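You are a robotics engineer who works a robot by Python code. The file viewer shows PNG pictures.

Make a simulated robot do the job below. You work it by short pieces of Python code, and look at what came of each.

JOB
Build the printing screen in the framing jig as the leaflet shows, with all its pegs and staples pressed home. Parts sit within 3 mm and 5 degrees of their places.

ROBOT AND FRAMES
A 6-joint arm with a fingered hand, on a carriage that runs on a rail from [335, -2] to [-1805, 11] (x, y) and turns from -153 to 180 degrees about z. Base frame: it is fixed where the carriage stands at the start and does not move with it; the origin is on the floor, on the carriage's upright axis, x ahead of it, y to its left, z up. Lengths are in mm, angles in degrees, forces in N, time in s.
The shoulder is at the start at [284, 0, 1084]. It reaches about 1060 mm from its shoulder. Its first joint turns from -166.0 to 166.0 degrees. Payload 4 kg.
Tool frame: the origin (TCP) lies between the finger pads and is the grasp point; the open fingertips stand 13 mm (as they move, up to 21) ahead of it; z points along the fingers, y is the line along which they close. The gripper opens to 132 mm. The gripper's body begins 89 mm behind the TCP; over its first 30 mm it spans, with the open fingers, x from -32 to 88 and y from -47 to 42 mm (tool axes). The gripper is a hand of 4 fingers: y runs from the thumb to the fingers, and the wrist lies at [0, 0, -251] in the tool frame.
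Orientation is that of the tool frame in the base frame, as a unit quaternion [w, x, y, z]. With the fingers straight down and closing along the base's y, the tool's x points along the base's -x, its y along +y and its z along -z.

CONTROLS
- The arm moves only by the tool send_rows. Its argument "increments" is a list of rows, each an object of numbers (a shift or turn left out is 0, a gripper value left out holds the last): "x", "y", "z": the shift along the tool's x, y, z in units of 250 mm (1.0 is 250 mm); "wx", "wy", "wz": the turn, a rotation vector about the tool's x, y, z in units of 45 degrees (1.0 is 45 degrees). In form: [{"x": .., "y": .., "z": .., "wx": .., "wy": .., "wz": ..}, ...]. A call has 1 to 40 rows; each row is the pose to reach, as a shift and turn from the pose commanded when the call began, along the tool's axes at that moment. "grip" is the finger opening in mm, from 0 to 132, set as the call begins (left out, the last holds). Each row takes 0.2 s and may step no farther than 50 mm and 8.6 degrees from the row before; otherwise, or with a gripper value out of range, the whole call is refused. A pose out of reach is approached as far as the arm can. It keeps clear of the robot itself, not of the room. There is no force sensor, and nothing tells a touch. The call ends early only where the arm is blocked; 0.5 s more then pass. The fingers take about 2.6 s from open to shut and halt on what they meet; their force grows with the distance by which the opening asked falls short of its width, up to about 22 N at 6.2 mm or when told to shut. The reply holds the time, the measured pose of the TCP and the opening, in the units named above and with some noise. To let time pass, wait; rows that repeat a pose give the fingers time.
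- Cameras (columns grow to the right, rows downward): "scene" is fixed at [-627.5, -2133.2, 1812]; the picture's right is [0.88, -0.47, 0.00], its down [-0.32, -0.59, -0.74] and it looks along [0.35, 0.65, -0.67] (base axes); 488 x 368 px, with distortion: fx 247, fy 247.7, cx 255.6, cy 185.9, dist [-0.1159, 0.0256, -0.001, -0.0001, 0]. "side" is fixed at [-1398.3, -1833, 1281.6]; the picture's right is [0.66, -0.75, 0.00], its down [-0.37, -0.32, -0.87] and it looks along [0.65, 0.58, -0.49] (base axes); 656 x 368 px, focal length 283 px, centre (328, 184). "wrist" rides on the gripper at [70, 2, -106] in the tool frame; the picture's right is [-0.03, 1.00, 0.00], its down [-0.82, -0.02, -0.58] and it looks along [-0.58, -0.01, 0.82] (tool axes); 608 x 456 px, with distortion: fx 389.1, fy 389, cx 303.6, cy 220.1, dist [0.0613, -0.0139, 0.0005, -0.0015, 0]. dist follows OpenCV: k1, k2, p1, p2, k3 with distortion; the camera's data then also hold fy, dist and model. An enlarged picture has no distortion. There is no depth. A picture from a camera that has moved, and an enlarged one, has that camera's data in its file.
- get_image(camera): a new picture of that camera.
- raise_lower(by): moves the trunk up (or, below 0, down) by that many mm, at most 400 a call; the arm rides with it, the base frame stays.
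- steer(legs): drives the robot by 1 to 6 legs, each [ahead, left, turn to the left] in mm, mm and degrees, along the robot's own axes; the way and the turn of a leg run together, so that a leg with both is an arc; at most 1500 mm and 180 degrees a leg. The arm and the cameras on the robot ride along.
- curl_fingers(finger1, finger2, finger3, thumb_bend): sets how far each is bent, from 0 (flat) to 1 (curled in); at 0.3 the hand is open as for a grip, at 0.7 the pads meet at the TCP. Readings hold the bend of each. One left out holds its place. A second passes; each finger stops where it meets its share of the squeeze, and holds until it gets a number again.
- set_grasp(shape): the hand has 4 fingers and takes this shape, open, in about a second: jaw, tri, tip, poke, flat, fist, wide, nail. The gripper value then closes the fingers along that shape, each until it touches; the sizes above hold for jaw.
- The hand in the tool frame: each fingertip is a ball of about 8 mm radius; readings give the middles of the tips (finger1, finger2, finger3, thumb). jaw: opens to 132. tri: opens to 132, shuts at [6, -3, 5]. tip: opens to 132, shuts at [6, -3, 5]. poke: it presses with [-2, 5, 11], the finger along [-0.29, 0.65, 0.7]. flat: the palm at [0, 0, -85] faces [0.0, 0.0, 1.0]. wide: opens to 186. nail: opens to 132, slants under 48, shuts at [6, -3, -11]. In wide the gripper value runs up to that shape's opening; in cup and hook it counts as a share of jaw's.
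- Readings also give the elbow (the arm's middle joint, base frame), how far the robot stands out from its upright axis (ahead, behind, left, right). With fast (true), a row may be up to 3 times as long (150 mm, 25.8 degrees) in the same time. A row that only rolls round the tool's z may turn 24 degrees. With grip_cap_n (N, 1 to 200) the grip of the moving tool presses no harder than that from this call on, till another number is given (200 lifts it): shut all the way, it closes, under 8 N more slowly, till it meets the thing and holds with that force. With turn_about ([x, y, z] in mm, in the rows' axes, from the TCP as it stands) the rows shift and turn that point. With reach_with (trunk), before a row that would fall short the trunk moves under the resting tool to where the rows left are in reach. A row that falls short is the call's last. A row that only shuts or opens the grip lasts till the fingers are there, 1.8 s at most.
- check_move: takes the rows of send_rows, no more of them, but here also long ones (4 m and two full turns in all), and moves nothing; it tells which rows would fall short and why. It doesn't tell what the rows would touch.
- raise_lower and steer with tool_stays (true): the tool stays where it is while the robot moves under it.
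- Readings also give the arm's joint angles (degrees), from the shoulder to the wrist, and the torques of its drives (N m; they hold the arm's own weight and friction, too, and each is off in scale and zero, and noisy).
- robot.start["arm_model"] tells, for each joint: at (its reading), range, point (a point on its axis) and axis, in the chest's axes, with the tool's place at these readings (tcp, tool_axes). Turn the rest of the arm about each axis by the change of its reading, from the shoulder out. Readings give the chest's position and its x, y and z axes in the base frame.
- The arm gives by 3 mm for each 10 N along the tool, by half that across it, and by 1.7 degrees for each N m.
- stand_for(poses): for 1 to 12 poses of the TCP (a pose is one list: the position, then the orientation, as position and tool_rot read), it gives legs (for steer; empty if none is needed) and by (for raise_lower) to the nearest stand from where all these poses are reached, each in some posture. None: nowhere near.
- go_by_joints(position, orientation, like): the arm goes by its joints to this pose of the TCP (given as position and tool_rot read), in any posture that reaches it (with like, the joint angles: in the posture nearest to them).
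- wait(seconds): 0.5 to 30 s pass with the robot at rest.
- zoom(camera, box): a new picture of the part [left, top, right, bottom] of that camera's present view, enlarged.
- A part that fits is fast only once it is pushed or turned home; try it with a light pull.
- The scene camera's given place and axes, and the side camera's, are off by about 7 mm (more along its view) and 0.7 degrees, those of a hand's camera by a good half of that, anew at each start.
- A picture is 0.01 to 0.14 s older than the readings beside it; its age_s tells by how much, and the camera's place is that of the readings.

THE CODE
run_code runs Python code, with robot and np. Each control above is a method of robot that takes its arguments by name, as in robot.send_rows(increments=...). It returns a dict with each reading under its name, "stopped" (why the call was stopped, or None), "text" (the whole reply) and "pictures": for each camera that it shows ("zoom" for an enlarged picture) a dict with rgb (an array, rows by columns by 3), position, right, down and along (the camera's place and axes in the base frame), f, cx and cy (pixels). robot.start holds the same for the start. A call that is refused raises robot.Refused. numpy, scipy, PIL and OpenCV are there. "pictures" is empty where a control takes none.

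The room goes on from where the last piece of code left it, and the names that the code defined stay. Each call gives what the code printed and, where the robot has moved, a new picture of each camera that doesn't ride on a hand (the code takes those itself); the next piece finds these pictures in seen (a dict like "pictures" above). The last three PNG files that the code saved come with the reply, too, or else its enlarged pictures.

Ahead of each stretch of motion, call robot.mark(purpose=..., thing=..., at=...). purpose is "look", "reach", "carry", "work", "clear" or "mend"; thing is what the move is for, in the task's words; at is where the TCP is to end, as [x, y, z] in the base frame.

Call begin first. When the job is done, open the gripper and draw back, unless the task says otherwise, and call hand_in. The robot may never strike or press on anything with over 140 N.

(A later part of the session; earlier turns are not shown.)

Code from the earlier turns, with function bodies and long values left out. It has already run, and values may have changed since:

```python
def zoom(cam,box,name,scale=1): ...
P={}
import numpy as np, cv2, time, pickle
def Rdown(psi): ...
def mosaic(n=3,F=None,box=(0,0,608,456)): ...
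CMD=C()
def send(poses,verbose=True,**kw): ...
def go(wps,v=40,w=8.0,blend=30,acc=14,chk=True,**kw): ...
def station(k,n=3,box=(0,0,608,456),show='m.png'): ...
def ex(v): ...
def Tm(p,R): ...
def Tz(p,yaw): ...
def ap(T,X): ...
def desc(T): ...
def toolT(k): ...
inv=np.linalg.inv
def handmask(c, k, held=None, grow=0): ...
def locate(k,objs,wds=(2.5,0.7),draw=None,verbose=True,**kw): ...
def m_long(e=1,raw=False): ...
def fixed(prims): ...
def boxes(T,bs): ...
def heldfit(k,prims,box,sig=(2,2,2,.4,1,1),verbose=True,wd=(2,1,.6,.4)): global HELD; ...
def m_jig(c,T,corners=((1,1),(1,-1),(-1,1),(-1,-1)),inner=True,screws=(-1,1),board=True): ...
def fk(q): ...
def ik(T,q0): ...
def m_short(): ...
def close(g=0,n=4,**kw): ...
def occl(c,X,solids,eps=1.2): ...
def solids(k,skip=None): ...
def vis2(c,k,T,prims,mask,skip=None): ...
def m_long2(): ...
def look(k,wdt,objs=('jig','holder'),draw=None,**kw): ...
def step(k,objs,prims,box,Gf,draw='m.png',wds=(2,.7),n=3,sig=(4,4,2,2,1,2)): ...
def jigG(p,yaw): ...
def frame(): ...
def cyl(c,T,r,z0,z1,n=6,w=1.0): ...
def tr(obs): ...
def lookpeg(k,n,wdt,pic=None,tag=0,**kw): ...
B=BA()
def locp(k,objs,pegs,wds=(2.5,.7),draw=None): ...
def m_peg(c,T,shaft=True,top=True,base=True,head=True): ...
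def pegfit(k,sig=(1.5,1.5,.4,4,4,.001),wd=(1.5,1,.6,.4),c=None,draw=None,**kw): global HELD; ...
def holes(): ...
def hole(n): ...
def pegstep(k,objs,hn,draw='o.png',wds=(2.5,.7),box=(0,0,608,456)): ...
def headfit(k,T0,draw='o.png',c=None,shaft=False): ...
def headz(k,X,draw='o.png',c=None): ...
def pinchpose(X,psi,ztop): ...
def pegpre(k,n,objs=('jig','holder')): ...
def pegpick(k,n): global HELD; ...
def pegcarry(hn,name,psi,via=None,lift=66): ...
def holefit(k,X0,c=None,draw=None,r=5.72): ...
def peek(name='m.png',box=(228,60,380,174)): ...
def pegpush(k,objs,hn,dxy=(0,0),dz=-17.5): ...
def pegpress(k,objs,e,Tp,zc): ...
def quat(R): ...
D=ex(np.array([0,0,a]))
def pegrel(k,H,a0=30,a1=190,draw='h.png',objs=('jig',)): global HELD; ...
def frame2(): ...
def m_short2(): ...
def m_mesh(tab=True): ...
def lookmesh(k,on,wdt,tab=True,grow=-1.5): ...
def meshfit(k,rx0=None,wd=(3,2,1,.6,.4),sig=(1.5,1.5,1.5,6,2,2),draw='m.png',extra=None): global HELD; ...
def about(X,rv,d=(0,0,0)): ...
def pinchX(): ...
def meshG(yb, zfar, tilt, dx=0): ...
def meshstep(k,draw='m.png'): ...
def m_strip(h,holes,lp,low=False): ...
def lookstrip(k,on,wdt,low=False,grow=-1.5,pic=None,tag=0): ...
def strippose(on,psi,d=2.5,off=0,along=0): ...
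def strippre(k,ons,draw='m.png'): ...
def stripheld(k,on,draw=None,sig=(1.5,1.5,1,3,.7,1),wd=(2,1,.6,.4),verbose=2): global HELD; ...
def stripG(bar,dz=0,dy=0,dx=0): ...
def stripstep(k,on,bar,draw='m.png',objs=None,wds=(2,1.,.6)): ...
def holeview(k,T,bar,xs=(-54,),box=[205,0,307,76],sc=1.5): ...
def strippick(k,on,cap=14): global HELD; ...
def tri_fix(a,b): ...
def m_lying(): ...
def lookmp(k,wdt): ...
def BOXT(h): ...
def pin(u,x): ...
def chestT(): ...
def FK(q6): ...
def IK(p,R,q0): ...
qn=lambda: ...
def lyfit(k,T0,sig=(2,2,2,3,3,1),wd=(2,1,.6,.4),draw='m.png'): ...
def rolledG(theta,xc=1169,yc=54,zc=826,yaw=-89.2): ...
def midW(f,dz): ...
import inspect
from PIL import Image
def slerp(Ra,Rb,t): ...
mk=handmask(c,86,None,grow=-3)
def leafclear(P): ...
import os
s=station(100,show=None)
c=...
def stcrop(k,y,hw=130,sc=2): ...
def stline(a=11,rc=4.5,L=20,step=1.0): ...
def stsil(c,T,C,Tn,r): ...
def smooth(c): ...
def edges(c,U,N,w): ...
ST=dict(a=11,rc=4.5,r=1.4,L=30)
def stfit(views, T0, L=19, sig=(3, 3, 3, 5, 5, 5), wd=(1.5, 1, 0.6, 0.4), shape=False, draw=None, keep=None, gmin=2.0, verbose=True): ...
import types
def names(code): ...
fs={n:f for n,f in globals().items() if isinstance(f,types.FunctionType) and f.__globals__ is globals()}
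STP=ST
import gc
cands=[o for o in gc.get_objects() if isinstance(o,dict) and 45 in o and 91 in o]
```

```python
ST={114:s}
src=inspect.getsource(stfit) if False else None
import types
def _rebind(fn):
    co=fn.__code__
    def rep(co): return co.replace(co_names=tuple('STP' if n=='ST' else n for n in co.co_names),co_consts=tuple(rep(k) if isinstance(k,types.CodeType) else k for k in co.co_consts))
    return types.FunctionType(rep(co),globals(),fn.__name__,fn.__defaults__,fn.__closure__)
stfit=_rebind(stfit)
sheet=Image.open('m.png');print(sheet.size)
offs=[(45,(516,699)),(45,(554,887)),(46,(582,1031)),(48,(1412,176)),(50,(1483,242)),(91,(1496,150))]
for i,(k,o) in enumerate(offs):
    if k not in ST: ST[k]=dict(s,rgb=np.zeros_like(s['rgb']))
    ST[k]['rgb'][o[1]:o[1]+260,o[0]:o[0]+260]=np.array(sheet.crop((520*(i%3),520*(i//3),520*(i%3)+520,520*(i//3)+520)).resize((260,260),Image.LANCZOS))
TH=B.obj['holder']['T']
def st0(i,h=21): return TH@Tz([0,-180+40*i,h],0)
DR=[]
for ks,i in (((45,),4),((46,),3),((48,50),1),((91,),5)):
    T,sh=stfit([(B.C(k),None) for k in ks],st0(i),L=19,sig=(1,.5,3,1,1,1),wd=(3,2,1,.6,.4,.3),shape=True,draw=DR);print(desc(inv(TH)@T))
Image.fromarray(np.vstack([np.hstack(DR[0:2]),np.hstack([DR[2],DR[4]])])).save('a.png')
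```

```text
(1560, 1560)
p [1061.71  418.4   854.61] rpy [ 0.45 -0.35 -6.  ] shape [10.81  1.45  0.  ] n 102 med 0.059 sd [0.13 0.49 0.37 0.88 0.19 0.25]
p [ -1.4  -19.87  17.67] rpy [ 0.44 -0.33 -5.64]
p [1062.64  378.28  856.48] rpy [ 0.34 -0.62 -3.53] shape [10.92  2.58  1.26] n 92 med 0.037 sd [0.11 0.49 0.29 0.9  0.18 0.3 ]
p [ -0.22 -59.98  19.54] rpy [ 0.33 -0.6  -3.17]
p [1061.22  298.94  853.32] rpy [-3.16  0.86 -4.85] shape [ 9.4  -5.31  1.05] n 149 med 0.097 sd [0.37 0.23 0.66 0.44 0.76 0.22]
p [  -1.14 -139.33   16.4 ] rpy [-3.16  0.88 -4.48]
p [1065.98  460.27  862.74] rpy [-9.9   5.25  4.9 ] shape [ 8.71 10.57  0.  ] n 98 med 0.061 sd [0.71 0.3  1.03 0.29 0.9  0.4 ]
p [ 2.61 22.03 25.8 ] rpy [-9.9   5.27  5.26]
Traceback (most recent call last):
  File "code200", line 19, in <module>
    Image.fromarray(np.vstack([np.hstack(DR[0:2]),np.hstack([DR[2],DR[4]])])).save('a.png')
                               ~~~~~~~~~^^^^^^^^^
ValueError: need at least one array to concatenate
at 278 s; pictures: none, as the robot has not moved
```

```python
def cu(i,x,y): o=offs[i][1];return np.array([o[0]+(x-520*(i%3))/2-.25,o[1]+(y-520*(i//3))/2-.25])
for i,h1,h2,cr in ((1,(667,151),(932,149),(760,326)),(2,(1193,150),(1434,149),(1275,329)),(3,(33,733),(330,729),(280,792)),(5,(1079,734),(1378,738),(1350,795))):
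    c=B.C(offs[i][0]);Hs=[ap(inv(TH),c.onz(cu(i,*h)[None],837)[0]) for h in (h1,h2)]
    yy=(Hs[0][1]+Hs[1][1])/2;d=c.rays(cu(i,*cr)[None])[0];o=ap(inv(TH),c.p);d=TH[:3,:3].T@d;t=(yy-o[1])/d[1]
    print(np.round(Hs,2).tolist(),np.round(o+t*d,2))
```

```text
[[-10.93, -19.99, 0.06], [11.01, -19.91, 0.06]] [ -0.22 -19.95  17.29]
[[-11.0, -60.06, 0.07], [11.08, -60.03, 0.06]] [ -0.76 -60.05  17.41]
[[-11.19, -140.03, 0.08], [10.89, -140.01, 0.07]] [   0.93 -140.02   14.24]
[[-10.94, 19.85, 0.06], [11.12, 19.99, 0.05]] [ 1.63 19.92 14.51]
at 278 s; pictures: none, as the robot has not moved
```

```python
def st0(i,h=18.3,lean=0): return TH@Tz([0,-180+40*i,0],0)@Tm(np.zeros(3),ex(np.radians([-lean,0,0])))@Tz([0,0,h],0)
DR=[]
for ks,i in (((45,),4),((46,),3),((48,50),1),((91,),5)):
    T,sh=stfit([(B.C(k),None) for k in ks],st0(i,lean=4),L=17,sig=(1,1,1,3,2,1),wd=(.8,.6,.4,.3),shape=True,draw=DR);print(desc(inv(TH)@T),ap(inv(TH)@T,[0,0,-18]))
Image.fromarray(np.vstack([np.hstack(DR[0:2]),np.hstack([DR[2],DR[4]])])).save('a.png')
```

```text
p [1063.21  419.6   855.12] rpy [-2.67  0.26 -0.48] shape [10.99  5.03  1.24] n 94 med 0.02 sd [0.2  0.73 0.64 1.25 0.32 0.34]
p [  0.09 -18.66  18.18] rpy [-2.67  0.28 -0.12] [  0.  -19.5   0.2]
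p [1062.94  379.62  855.09] rpy [-2.98  0.16 -0.69] shape [10.98  5.01  1.26] n 94 med 0.016 sd [0.18 0.8  0.56 1.44 0.28 0.37]
p [  0.08 -58.64  18.15] rpy [-2.99  0.18 -0.33] [  0.02 -59.58   0.18]
p [1059.6   300.89  859.46] rpy [ 0.11  3.39 -1.52] shape [10.9   4.77  1.27] n 179 med 0.047 sd [0.22 0.1  0.35 0.54 0.86 0.32]
p [  -2.76 -137.38   22.53] rpy [ 0.1   3.41 -1.15] [  -3.83 -137.33    4.56]
p [1063.29  459.28  855.09] rpy [-1.81  0.53 -0.54] shape [11.    4.91  1.3 ] n 85 med 0.016 sd [0.52 0.18 0.83 0.6  1.13 0.32]
p [-0.08 21.02 18.14] rpy [-1.82  0.54 -0.18] [-0.26 20.45  0.15]
Traceback (most recent call last):
  File "code202", line 5, in <module>
    Image.fromarray(np.vstack([np.hstack(DR[0:2]),np.hstack([DR[2],DR[4]])])).save('a.png')
                               ~~~~~~~~~^^^^^^^^^
ValueError: need at least one array to concatenate
at 278 s; pictures: none, as the robot has not moved
```

```python
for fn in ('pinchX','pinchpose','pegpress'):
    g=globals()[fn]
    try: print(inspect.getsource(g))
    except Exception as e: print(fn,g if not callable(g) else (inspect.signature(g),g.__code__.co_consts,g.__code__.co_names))
c=B.C(114);mk=handmask(c,114,None,grow=-1.5);print(mk.dtype,mk.shape,mk.mean(),mk[10,900],mk[1000,100])
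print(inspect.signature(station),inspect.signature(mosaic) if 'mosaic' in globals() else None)
```

```text
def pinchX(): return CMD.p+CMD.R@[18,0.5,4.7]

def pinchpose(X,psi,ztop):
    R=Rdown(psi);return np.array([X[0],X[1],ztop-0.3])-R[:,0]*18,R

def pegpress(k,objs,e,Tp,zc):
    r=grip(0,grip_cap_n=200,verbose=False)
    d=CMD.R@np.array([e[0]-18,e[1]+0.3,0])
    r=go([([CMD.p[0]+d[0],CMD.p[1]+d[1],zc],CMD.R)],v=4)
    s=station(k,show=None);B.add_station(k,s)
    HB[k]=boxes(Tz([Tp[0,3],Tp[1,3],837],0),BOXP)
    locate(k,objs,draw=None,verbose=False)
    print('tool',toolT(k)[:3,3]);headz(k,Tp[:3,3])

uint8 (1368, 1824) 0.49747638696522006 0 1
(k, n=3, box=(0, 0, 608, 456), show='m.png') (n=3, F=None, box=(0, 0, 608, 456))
at 278 s; pictures: none, as the robot has not moved
```

```python
STP.update(rc=5.0,r=1.27,a=11.0)
GZ=-3.2
def stgrasp(Ts,psi):
    R=Rdown(psi);return Ts[:3,3]-R@np.array([18,0.3,GZ]),R
S0=st0(0,h=18.15,lean=3)
pg,Rg=stgrasp(S0,-90.4);print(pg)
robot.mark(purpose="reach",thing="staple 1",at=[float(x) for x in np.round(pg+[0,0,22])])
wps=[(CMD.p+[0,0,30],CMD.R),(np.array([1045,285,903.]),Rdown(-97)),(pg+[0,0,36],Rg),(pg+[0,0,22],Rg)]
r=go(wps,v=42,w=8,blend=18,acc=12)
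s=station(115,show=None);B.add_station(115,s)
locate(115,('holder',),draw='m.png')
```

```text
[1061.67  241.21  851.84]
t 281.4 cmd [1061.7  241.2  873.8] yaw -90.40 | dp [ 0.3 -0.7 -0.6] dr [ 0.16 -0.   -0.09] | w 38.6 stopped None chest [456.3, 192.4, 1085.1] 
   tips [[17.9, 26.5, 4.9], [-18.6, 27.0, 5.0], [-18.1, -27.6, 4.7], [16.9, -26.7, 4.5]] 
   q [38.7, 42.8, 0.0, 93.5, 0.3, 43.6, 4.9] tau [-1.31, -25.72, -0.04, -6.64, -0.1, 0.01, 0.12]
cam in cmd tool [  68.8     1.85 -106.76] [-0.17  0.2   0.18]
mount [1.91 2.38 1.93] [ 0.8  -0.19 -0.09]
115 -rep [-0.9   0.48 -0.66] [0.02 0.02 0.  ] -read [-0.82  0.71  0.27]  tool-cmd [-0.49 -0.01 -0.38] [ 0.22 -0.16 -0.18]
('holder', 115, 0) [(12, -0.1), (15, -0.0), (12, -0.1)]
at 281 s; pictures: scene, side, m.png
```

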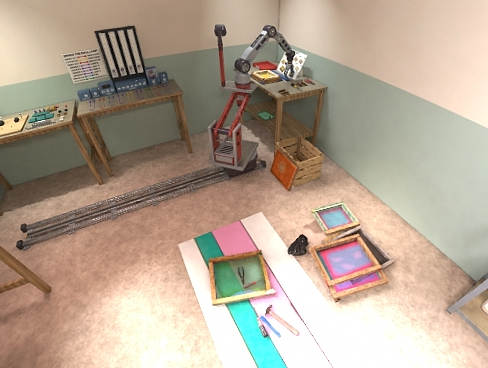

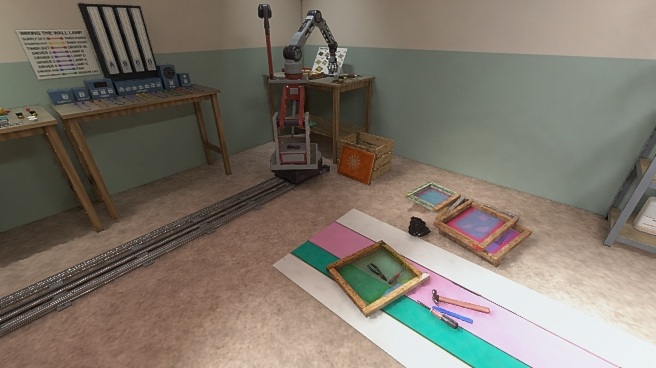

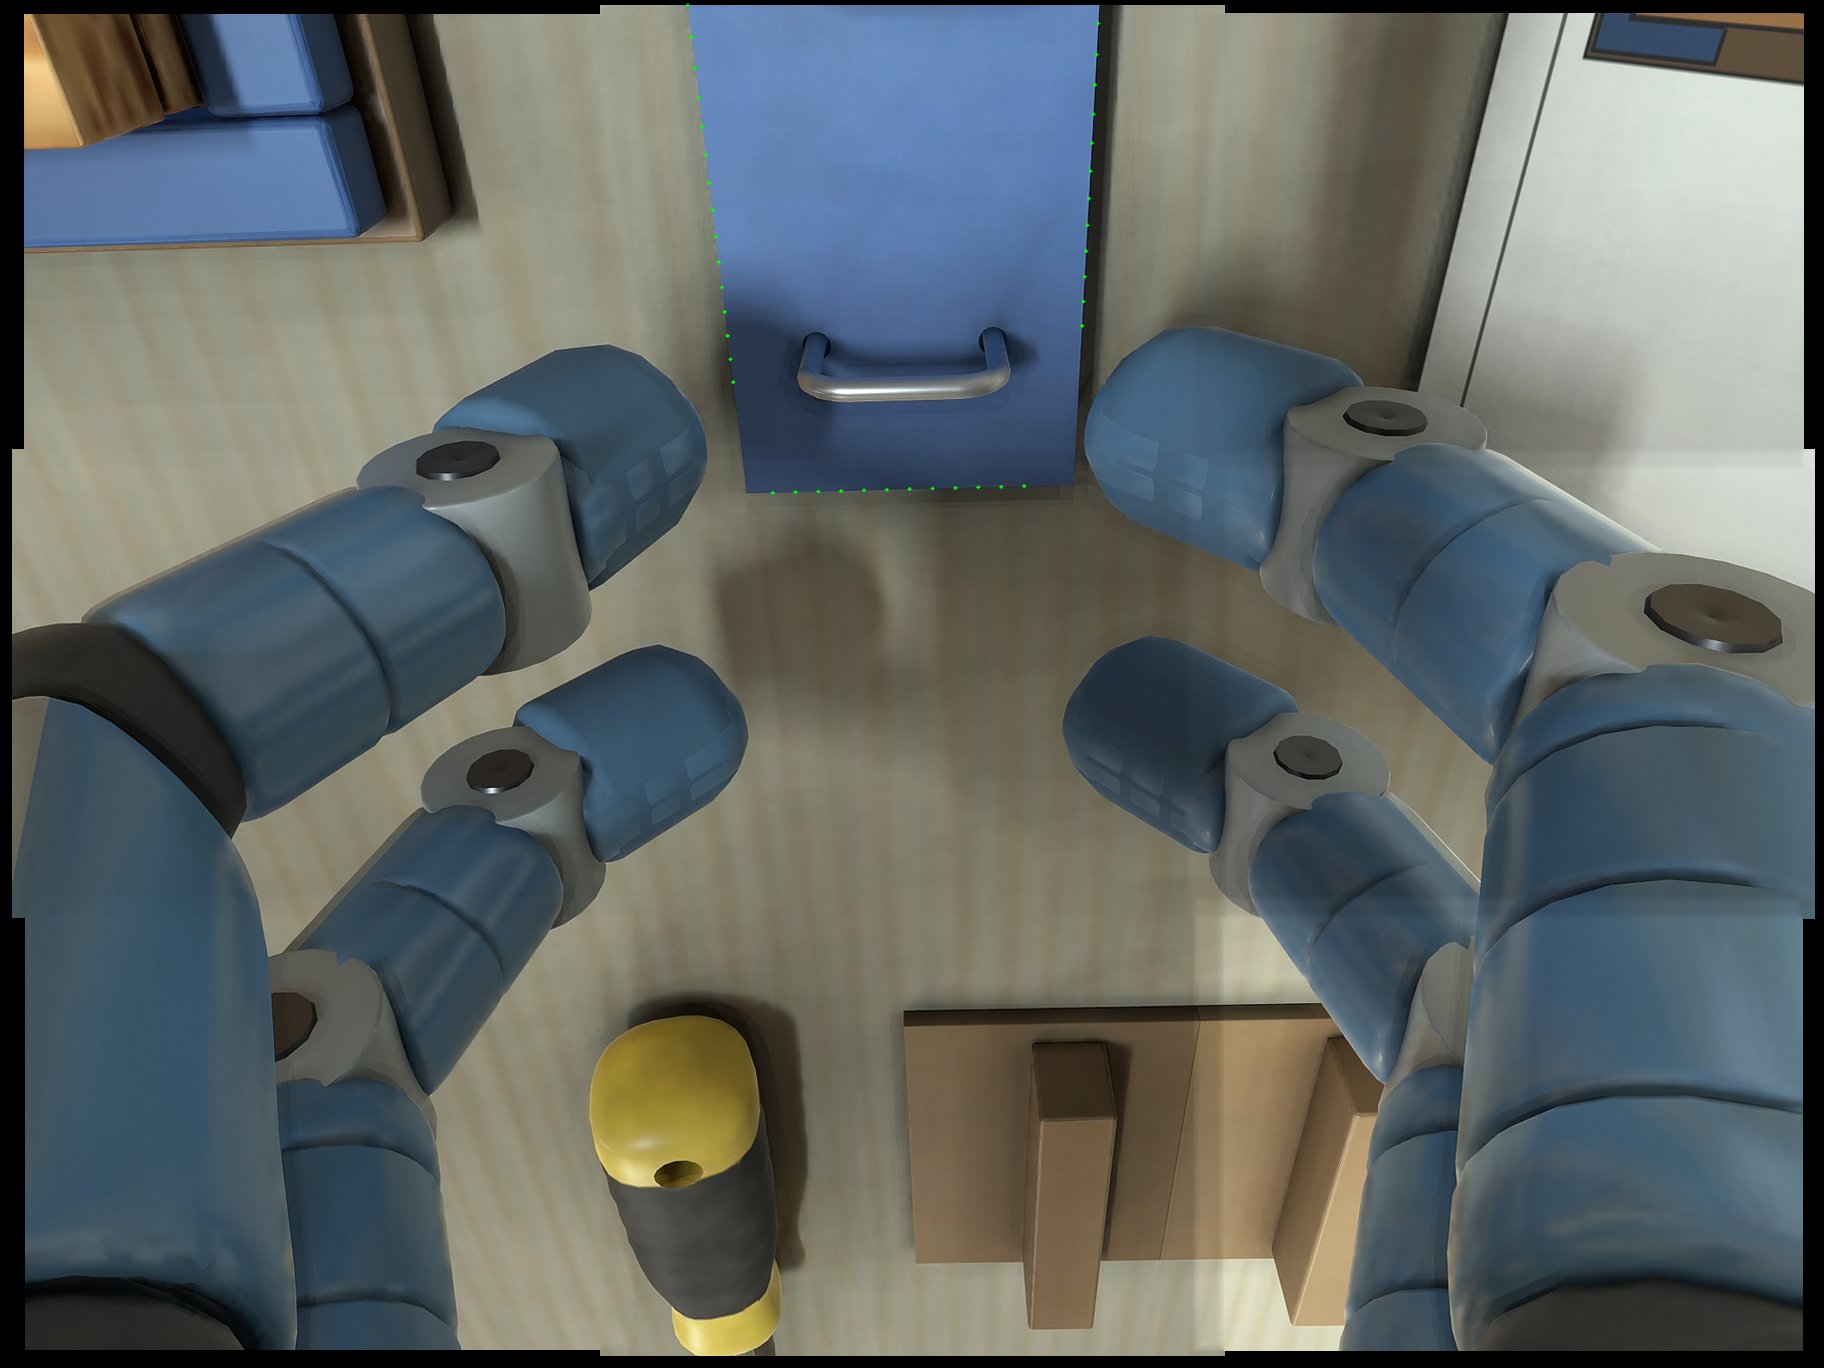

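```python
SBOX=[236,88,364,184]
def stzoom(k,box=SBOX):
    pz=zoom('wrist',box,'x.png',scale=1);os.remove('x.png');return B.C(k,pz)
def stloose(k,T0,draw='m.png',L=17.5,sig=(1,1.5,.4,3,1.5,1.5),wd=(.9,.6,.4,.3),**kw):
    c=stzoom(k);T,sh=stfit([(c,None)],T0,L=L,sig=sig,wd=wd,draw=draw,**kw)
    print('in tool',desc(inv(toolT(k))@T));return T
S=stloose(115,S0);print(desc(inv(B.obj['holder']['T'])@S))
```

```text
p [1062.12  259.17  854.94] rpy [-1.9   0.1  -0.35] shape [11.    5.    1.27] n 95 med 0.023 sd [0.02 0.05 0.15 0.25 0.12 0.08]
in tool p [17.89  0.71 18.6 ] rpy [177.88  -0.25  89.76]
p [   0.05 -179.07   17.94] rpy [-1.9   0.11  0.02]
at 281 s; pictures: m.png
```

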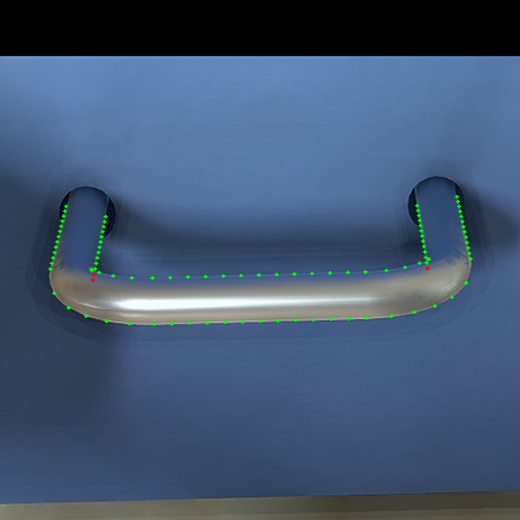

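```python
e=(inv(toolT(115))@S)[:3,3]
r=go([(CMD.p+CMD.R@np.array([e[0]-17.7,0.2,e[2]+3.0]),CMD.R)],v=10,w=3,acc=5)
s=station(116,show=None);B.add_station(116,s)
locate(116,('holder',),draw='a.png')
S=stloose(116,S,sig=(.3,.5,.3,2,1,1))
```

```text
t 282.6 cmd [1061.9  241.4  852.2] yaw -90.40 | dp [-1.6  0.8 -0. ] dr [ 0.16 -0.16 -0.09] | w 38.6 stopped None chest [456.3, 192.4, 1085.1] 
   tips [[17.9, 26.5, 4.9], [-18.6, 27.0, 5.0], [-18.1, -27.6, 4.7], [16.9, -26.7, 4.5]] 
   q [38.6, 44.6, 0.0, 93.7, 0.2, 41.5, 5.0] tau [-0.65, -26.29, 0.21, -6.47, 0.0, 0.02, 0.03]
cam in cmd tool [  69.21    2.44 -107.66] [-0.17  0.19  0.19]
mount [1.9  2.39 1.93] [ 0.8  -0.19 -0.09]
116 -rep [-1.26  0.17 -0.41] [ 0.01  0.02 -0.01] -read [ 1.28 -0.76  0.85]  tool-cmd [-0.29  0.03  0.81] [ 0.19 -0.15 -0.2 ]
('holder', 116, 0) [(10, -0.0), (12, 0.0), (13, -0.0)]
p [1062.14  259.14  854.86] rpy [-1.65  0.07 -0.42] shape [11.    5.    1.27] n 98 med 0.022 sd [0.02 0.05 0.12 0.26 0.11 0.08]
in tool p [17.71  0.38 -1.75] rpy [178.16  -0.22  89.82]
at 283 s; pictures: scene, side, a.png, m.png
```

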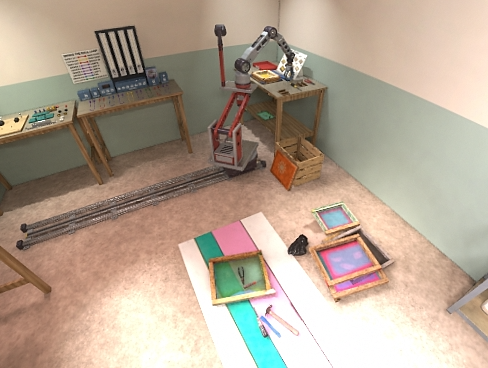

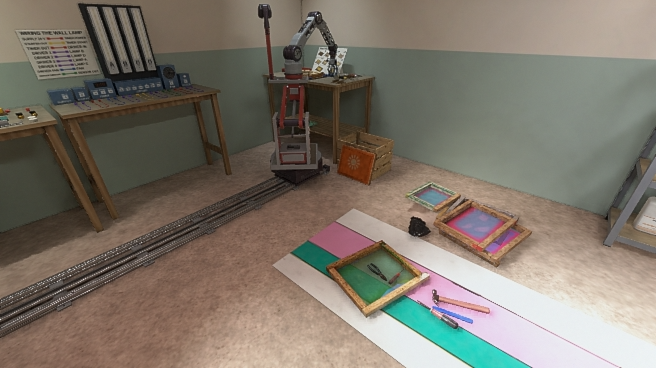

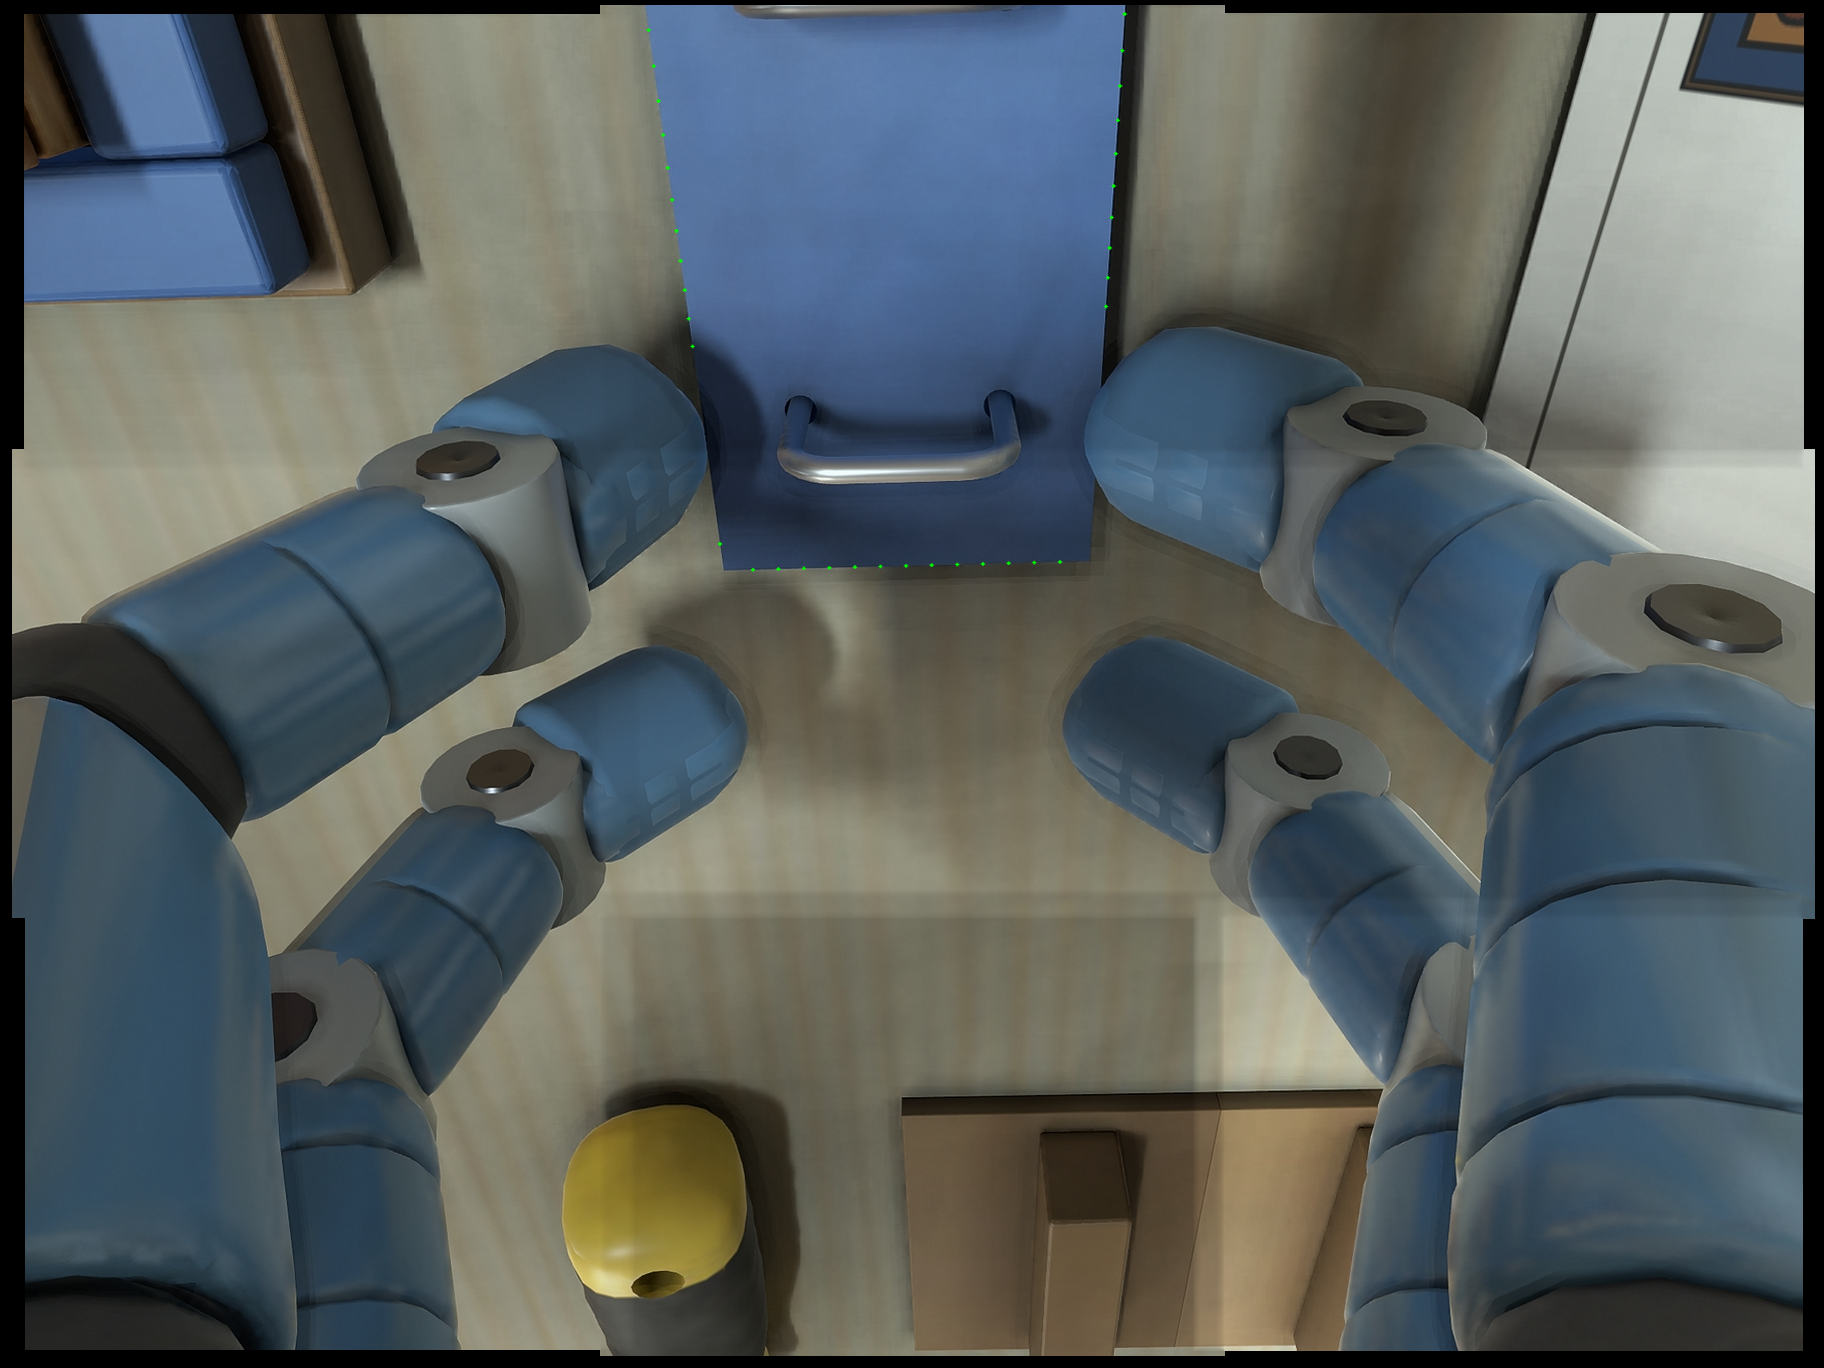

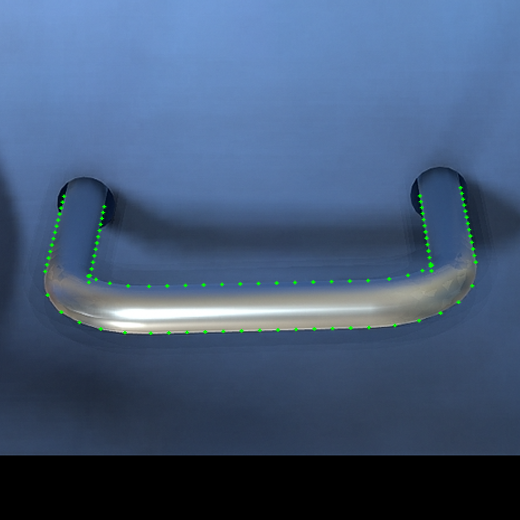

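```python
pt=CMD.p+[0,0,-1.1]
r=send([(pt,CMD.R.copy())]*4,grip=0,grip_cap_n=7)
s=station(117,show=None);B.add_station(117,s)
locate(117,('holder',),draw='a.png')
pz=zoom('wrist',SBOX,'m.png',scale=2)
```

```text
t 283.8 cmd [1061.9  241.4  851.1] yaw -90.40 | dp [-0.7  0.4  1.3] dr [ 0.16 -0.16 -0.09] | w 19.0 stopped None chest [456.3, 192.4, 1085.2] 
   tips [[17.7, 20.8, 5.7], [-17.7, 14.4, 4.8], [-18.1, -12.0, 3.9], [18.0, -18.6, 4.9]] 
   q [38.6, 44.6, 0.0, 93.7, 0.2, 41.4, 5.0] tau [-1.0, -25.8, 0.22, -6.92, 0.0, 0.05, 0.08]
cam in cmd tool [  68.5     1.15 -108.16] [-0.27  0.15  0.26]
mount [1.9  2.38 1.93] [ 0.8  -0.19 -0.09]
117 -rep [-0.24  0.91 -0.45] [0.02 0.01 0.  ] -read [ 0.26 -0.36  0.04]  tool-cmd [-0.42  0.03  1.3 ] [ 0.16 -0.27 -0.26]
('holder', 117, 0) [(10, 0.0), (10, -0.0), (13, -0.0)]
at 284 s; pictures: scene, side, a.png, m.png
```

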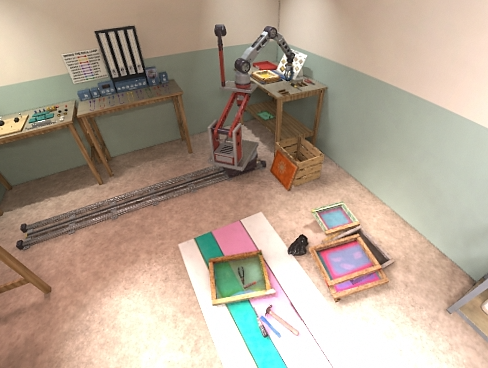

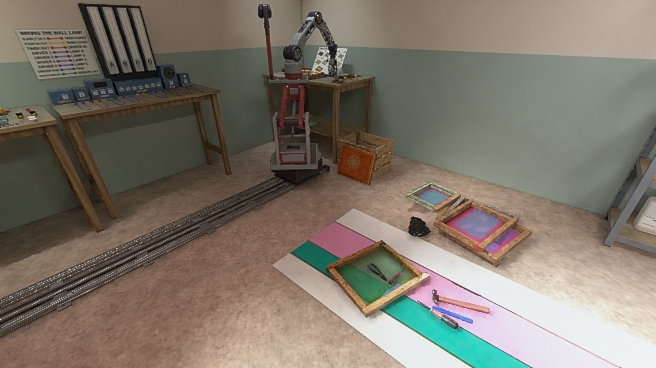

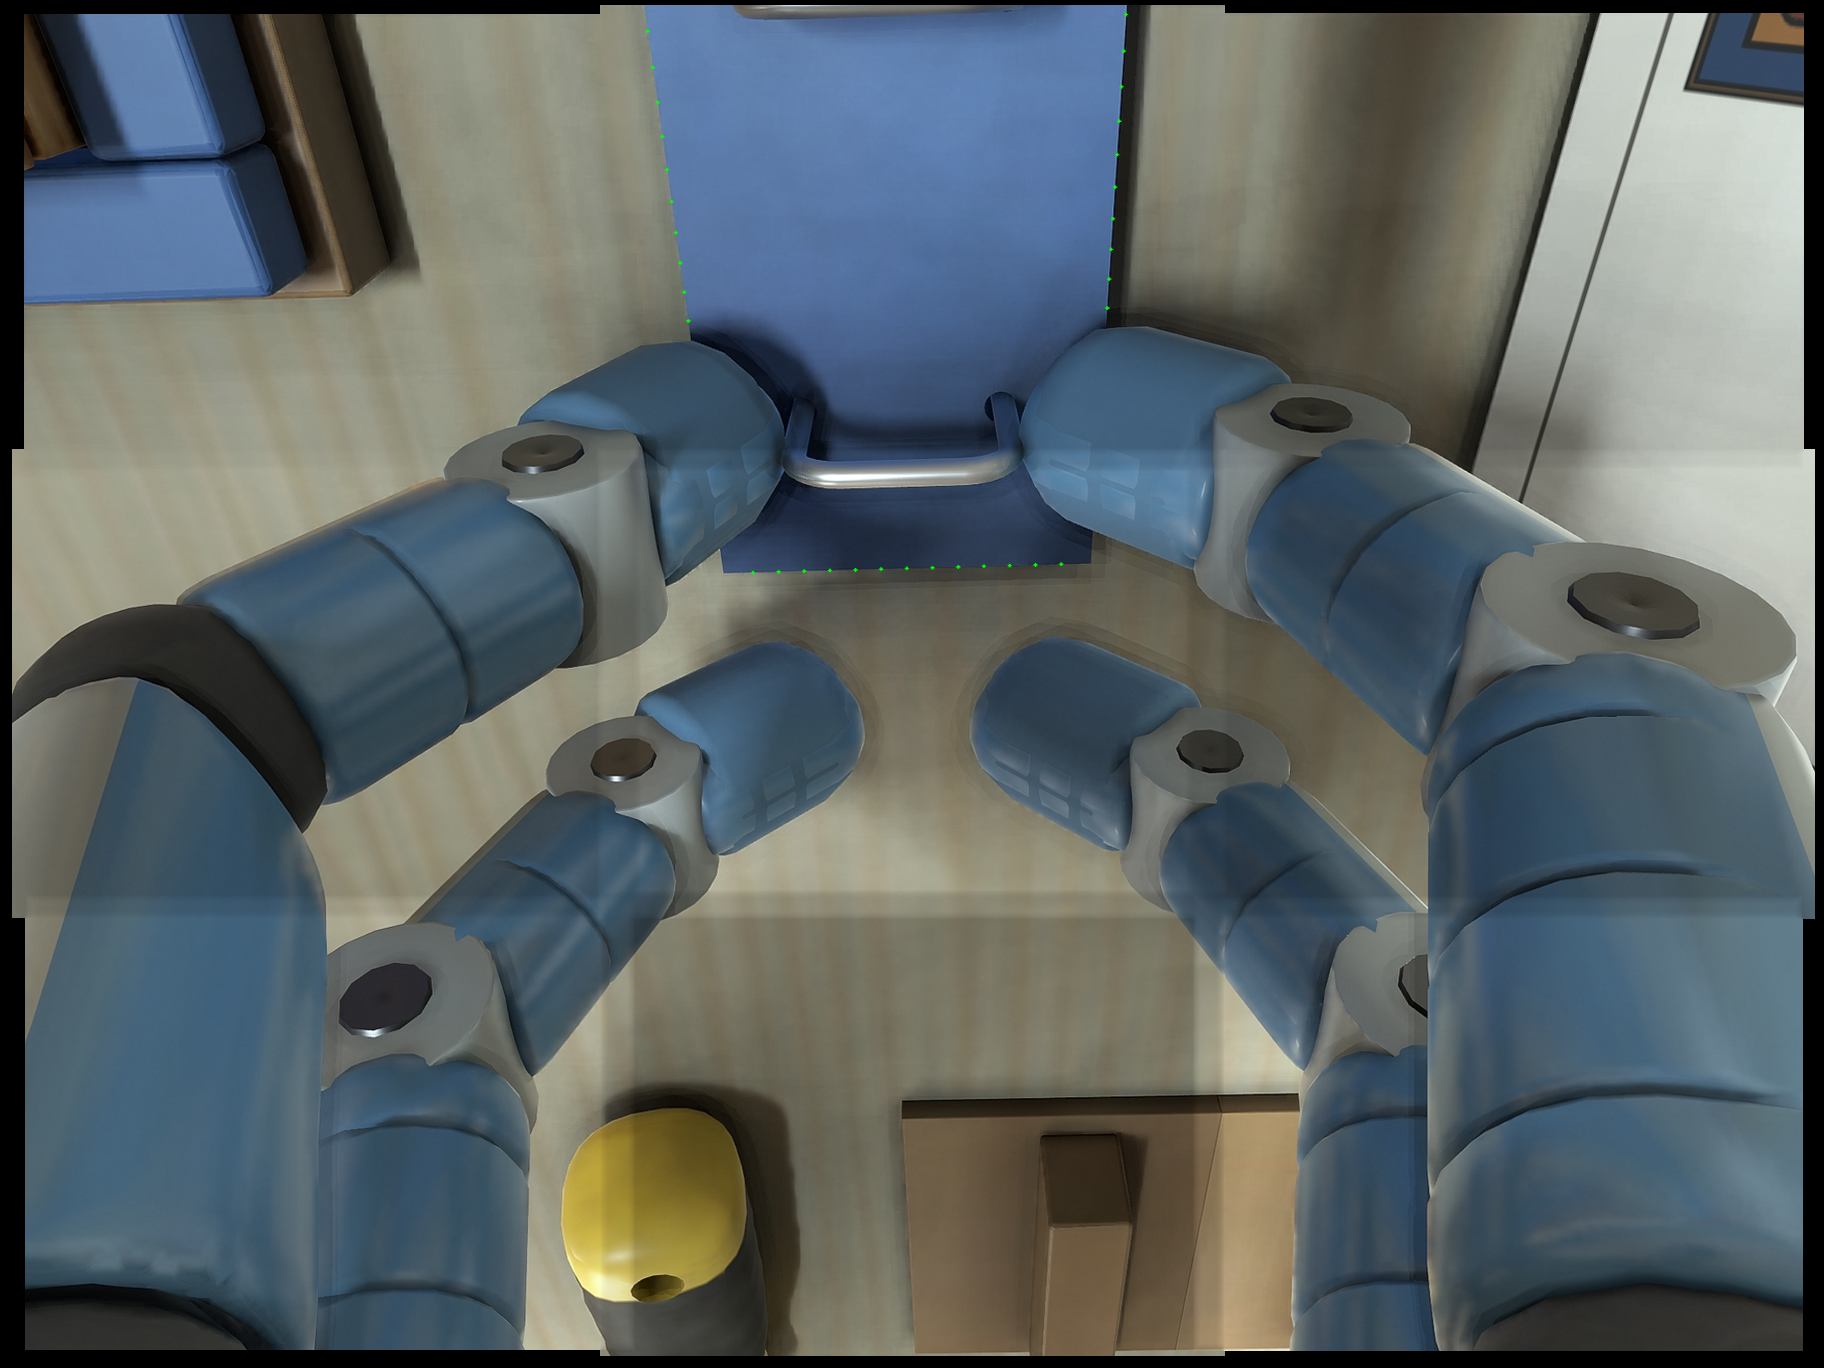

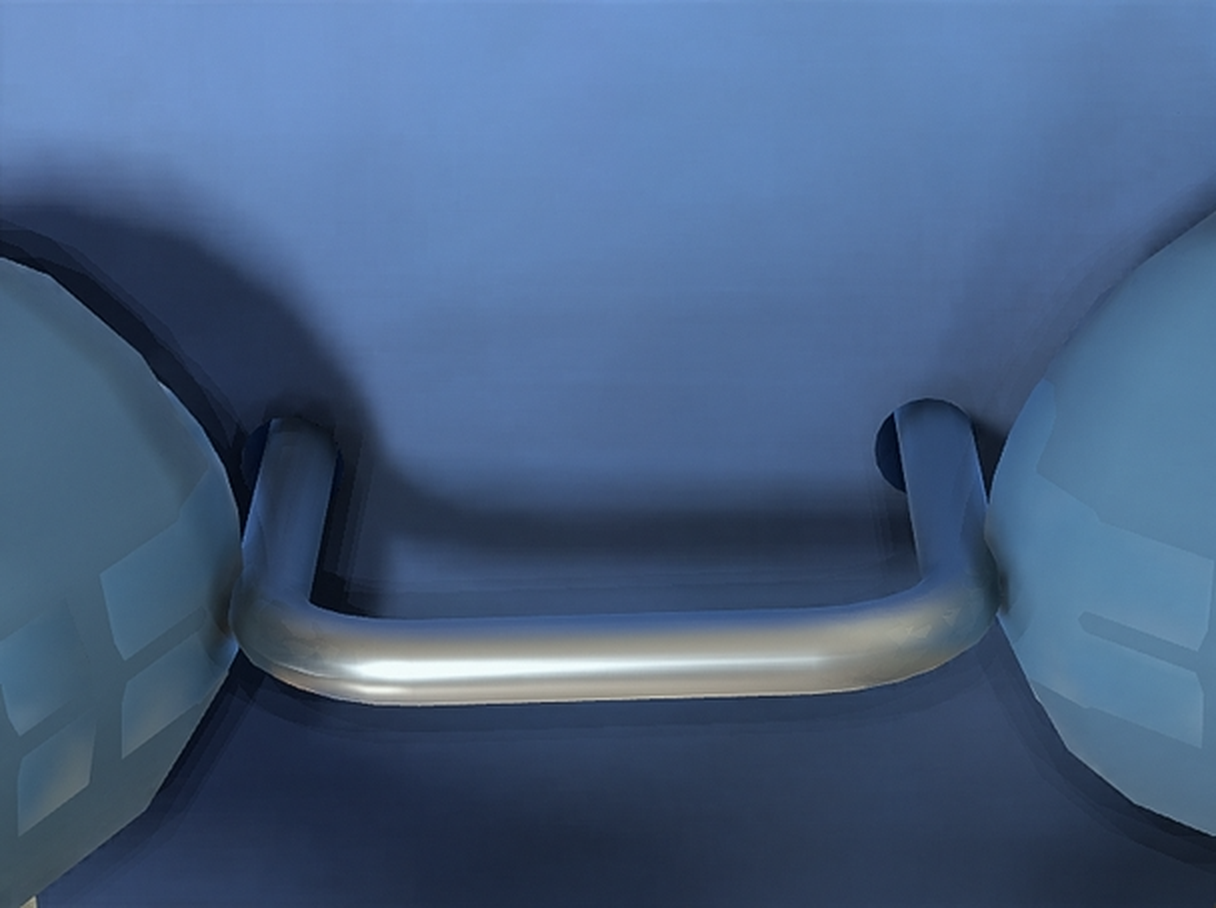

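```python
S=stloose(117,S,sig=(.5,.7,.3,2,1,1),draw='x.png');os.remove('x.png');HS=inv(toolT(117))@S
robot.mark(purpose="carry",thing="staple 1",at=[868,286,905])
r=go([(CMD.p+[0,0,26],CMD.R)],v=7,w=3,acc=4)
s=station(118,show=None);B.add_station(118,s)
locate(118,('holder',),draw=None)
pz=zoom('wrist',SBOX,'m.png',scale=2)
S=stloose(118,toolT(118)@HS,L=24,sig=(1,1,1,4,2,2),draw='a.png')
```

```text
p [1062.39  258.87  854.73] rpy [-1.17  0.03 -0.3 ] shape [11.    5.    1.27] n 96 med 0.028 sd [0.03 0.06 0.13 0.27 0.12 0.08]
in tool p [17.45  0.75 -2.23] rpy [178.67  -0.29  89.65]
t 285.3 cmd [1061.9  241.4  877.1] yaw -90.40 | dp [-1.9  2.4  1.2] dr [ 0.16 -0.16 -0.09] | w 13.8 stopped None chest [456.3, 192.4, 1085.1] 
   tips [[18.2, 17.9, 4.6], [-17.5, 7.2, 5.1], [-18.1, -4.2, 5.5], [18.3, -16.3, 3.3]] 
   q [38.6, 42.2, 0.0, 93.7, 0.2, 43.9, 5.0] tau [-1.04, -24.55, 0.1, -7.31, 0.0, 0.18, 0.04]
cam in cmd tool [  70.3     0.83 -107.16] [-0.28  0.22  0.21]
mount [1.89 2.39 1.93] [ 0.8  -0.19 -0.09]
118 -rep [-1.11  0.04  0.33] [-0.01  0.02 -0.01] -read [ 0.32 -1.34 -0.13]  tool-cmd [-1.56  1.05  1.03] [ 0.21 -0.26 -0.22]
('holder', 118, 0) [(11, -0.1), (12, 0.0), (5, 0.1)]
p [1060.46  259.67  879.04] rpy [-0.17 -1.48  0.63] shape [11.    5.    1.27] n 91 med 0.069 sd [0.03 0.11 0.23 0.36 0.12 0.14]
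in tool p [17.21 -0.04 -0.81] rpy [179.62   1.21  88.75]
at 285 s; pictures: scene, side, m.png, a.png
```

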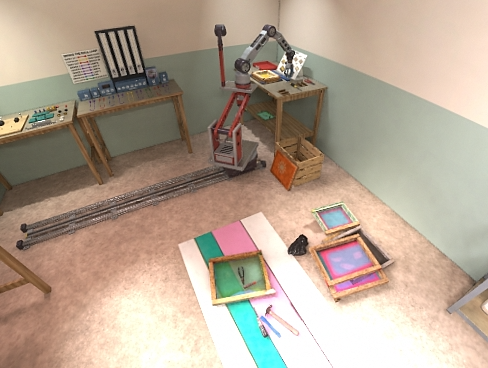

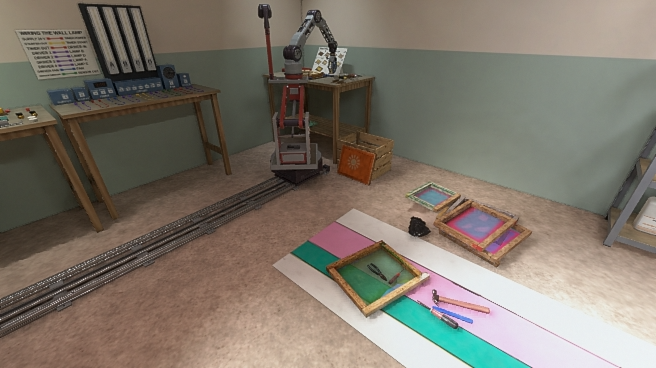

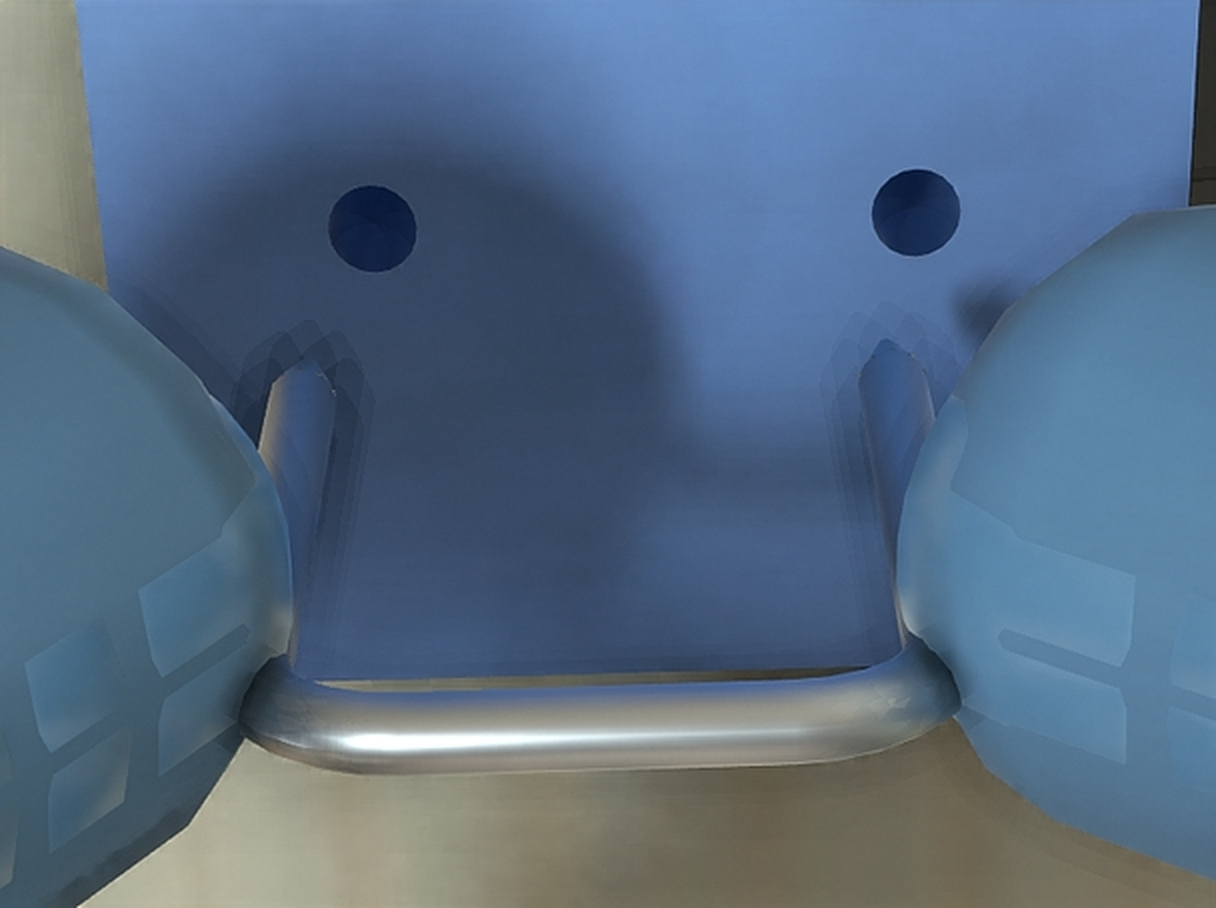

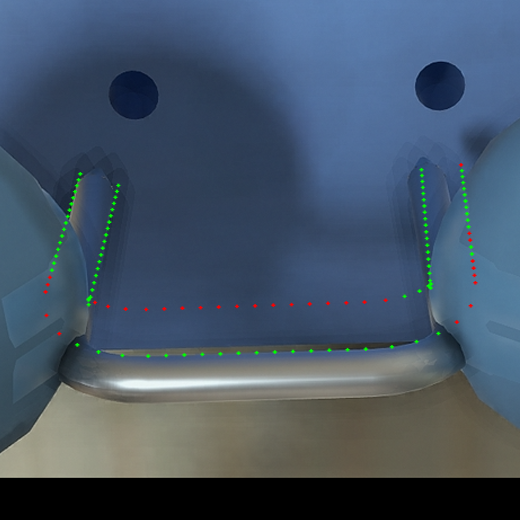

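```python
c=B.C(118,pz);Tt=toolT(118)
def ray_t(u): 
    d=Tt[:3,:3].T@c.rays(np.array([u],float)/2-.25)[0];return ap(inv(Tt),c.p),d
for nm,u,v,W in (('tips',(316,357),(886,338),22),('corner',(240,718),(961,700),24.5)):
    o,d1=ray_t(u);o,d2=ray_t(v);d1=d1/d1[2];d2=d2/d2[2];t=W/np.linalg.norm(d1-d2);print(nm,np.round(o+t*d1,2),np.round(o+t*d2,2))
o,d=ray_t((600,728));print([np.round(o+d/d[2]*(z-o[2]),2) for z in (-1,-2,-3,-4)])
print(robot.get_image(camera='wrist').get('fingertips'))
```

```text
tips [ 14.38 -11.21  31.49] [14.61 10.79 31.49]
corner [ 10.55 -12.29   8.13] [10.65 12.21  8.13]
[array([14.42,  0.21, -1.  ]), array([14.92,  0.24, -2.  ]), array([15.41,  0.27, -3.  ]), array([15.91,  0.3 , -4.  ])]
None
at 285 s; pictures: none, as the robot has not moved
```

```python
import time
time.sleep(1.0)
pz2=zoom('wrist',SBOX,'x.png',scale=1);os.remove('x.png')
def keepheld(c,C,U):
    n=len(C)//2;ctr=c.proj(ap(KT,np.array([[0,0,-12.]])))[0,:2];Uc=c.proj(ap(KT,C))[:,:2]
    outer=np.abs(U[:,0]-ctr[0])>np.abs(Uc[:,0]-ctr[0]);leg=np.abs(C[:,0])>9
    return ~(leg&(C[:,2]>-21)&(outer|(C[:,2]>-14)))
Rts=np.array([[0,1,0],[1,0,0],[0,0,-1.]])
HS=Tm(np.array([15.3,0.25,-2.7]),ex(np.radians([.8,-1.4,0]))@Rts)
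KT=toolT(118)@HS
for pp in (pz,pz2):
    S,sh=stfit([(B.C(118,pp),None)],KT,L=29,sig=(1,1,1.5,3,2,2),wd=(.6,.5,.4,.3),keep=keepheld,draw='a.png');print(desc(inv(toolT(118))@S))
```

```text
p [1060.7   258.06  881.61] rpy [-1.2   0.65 -0.5 ] shape [11.    5.    1.27] n 80 med 0.017 sd [0.04 0.17 0.36 0.38 0.11 0.11]
p [15.61  0.23 -3.38] rpy [178.58  -0.91  89.88]
p [1060.7   258.08  881.64] rpy [-1.28  0.66 -0.51] shape [11.    5.    1.27] n 80 med 0.017 sd [0.04 0.17 0.36 0.38 0.11 0.11]
p [15.63  0.23 -3.41] rpy [178.5   -0.92  89.89]
at 285 s; pictures: a.png
```

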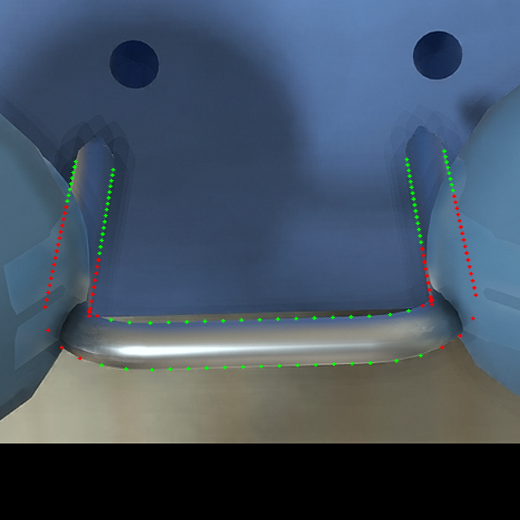

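```python
HS=inv(toolT(118))@S
def stheld(k,draw='a.png',sig=(1,1,1.5,3,2,2),wd=(.7,.5,.4,.3),c=None,verbose=True):
    global HS,KT,CZ
    KT=toolT(k)@HS;CZ=c or stzoom(k)
    S,sh=stfit([(CZ,None)],KT,L=29,sig=sig,wd=wd,keep=keepheld,draw=draw,verbose=False);HS=inv(toolT(k))@S
    if verbose: print('held',desc(HS),'tips',ap(HS,[0,0,-33.3]).round(2))
    return S
r=go([(CMD.p+[0,0,32],CMD.R)],v=12,w=3,acc=5)
s=station(119,show=None);B.add_station(119,s)
S=stheld(119);B.cam.pop(119)
```

```text
t 286.7 cmd [1061.9  241.4  909.1] yaw -90.40 | dp [-0.9  0.8  1.4] dr [ 0.16 -0.16 -0.09] | w 12.7 stopped None chest [456.4, 192.4, 1085.1] 
   tips [[18.2, 17.9, 4.6], [-17.5, 7.2, 5.1], [-18.1, -4.9, 5.1], [17.2, -18.2, 5.1]] 
   q [38.6, 39.7, 0.0, 92.7, 0.2, 47.5, 5.1] tau [-1.2, -24.24, 0.11, -7.66, 0.01, 0.19, 0.1]
cam in cmd tool [  70.5     1.23 -108.06] [-0.26  0.22  0.26]
held p [15.93  0.02 -3.17] rpy [178.5    0.48  89.8 ] tips [15.06  0.3  30.12]
at 287 s; pictures: scene, side, a.png
```

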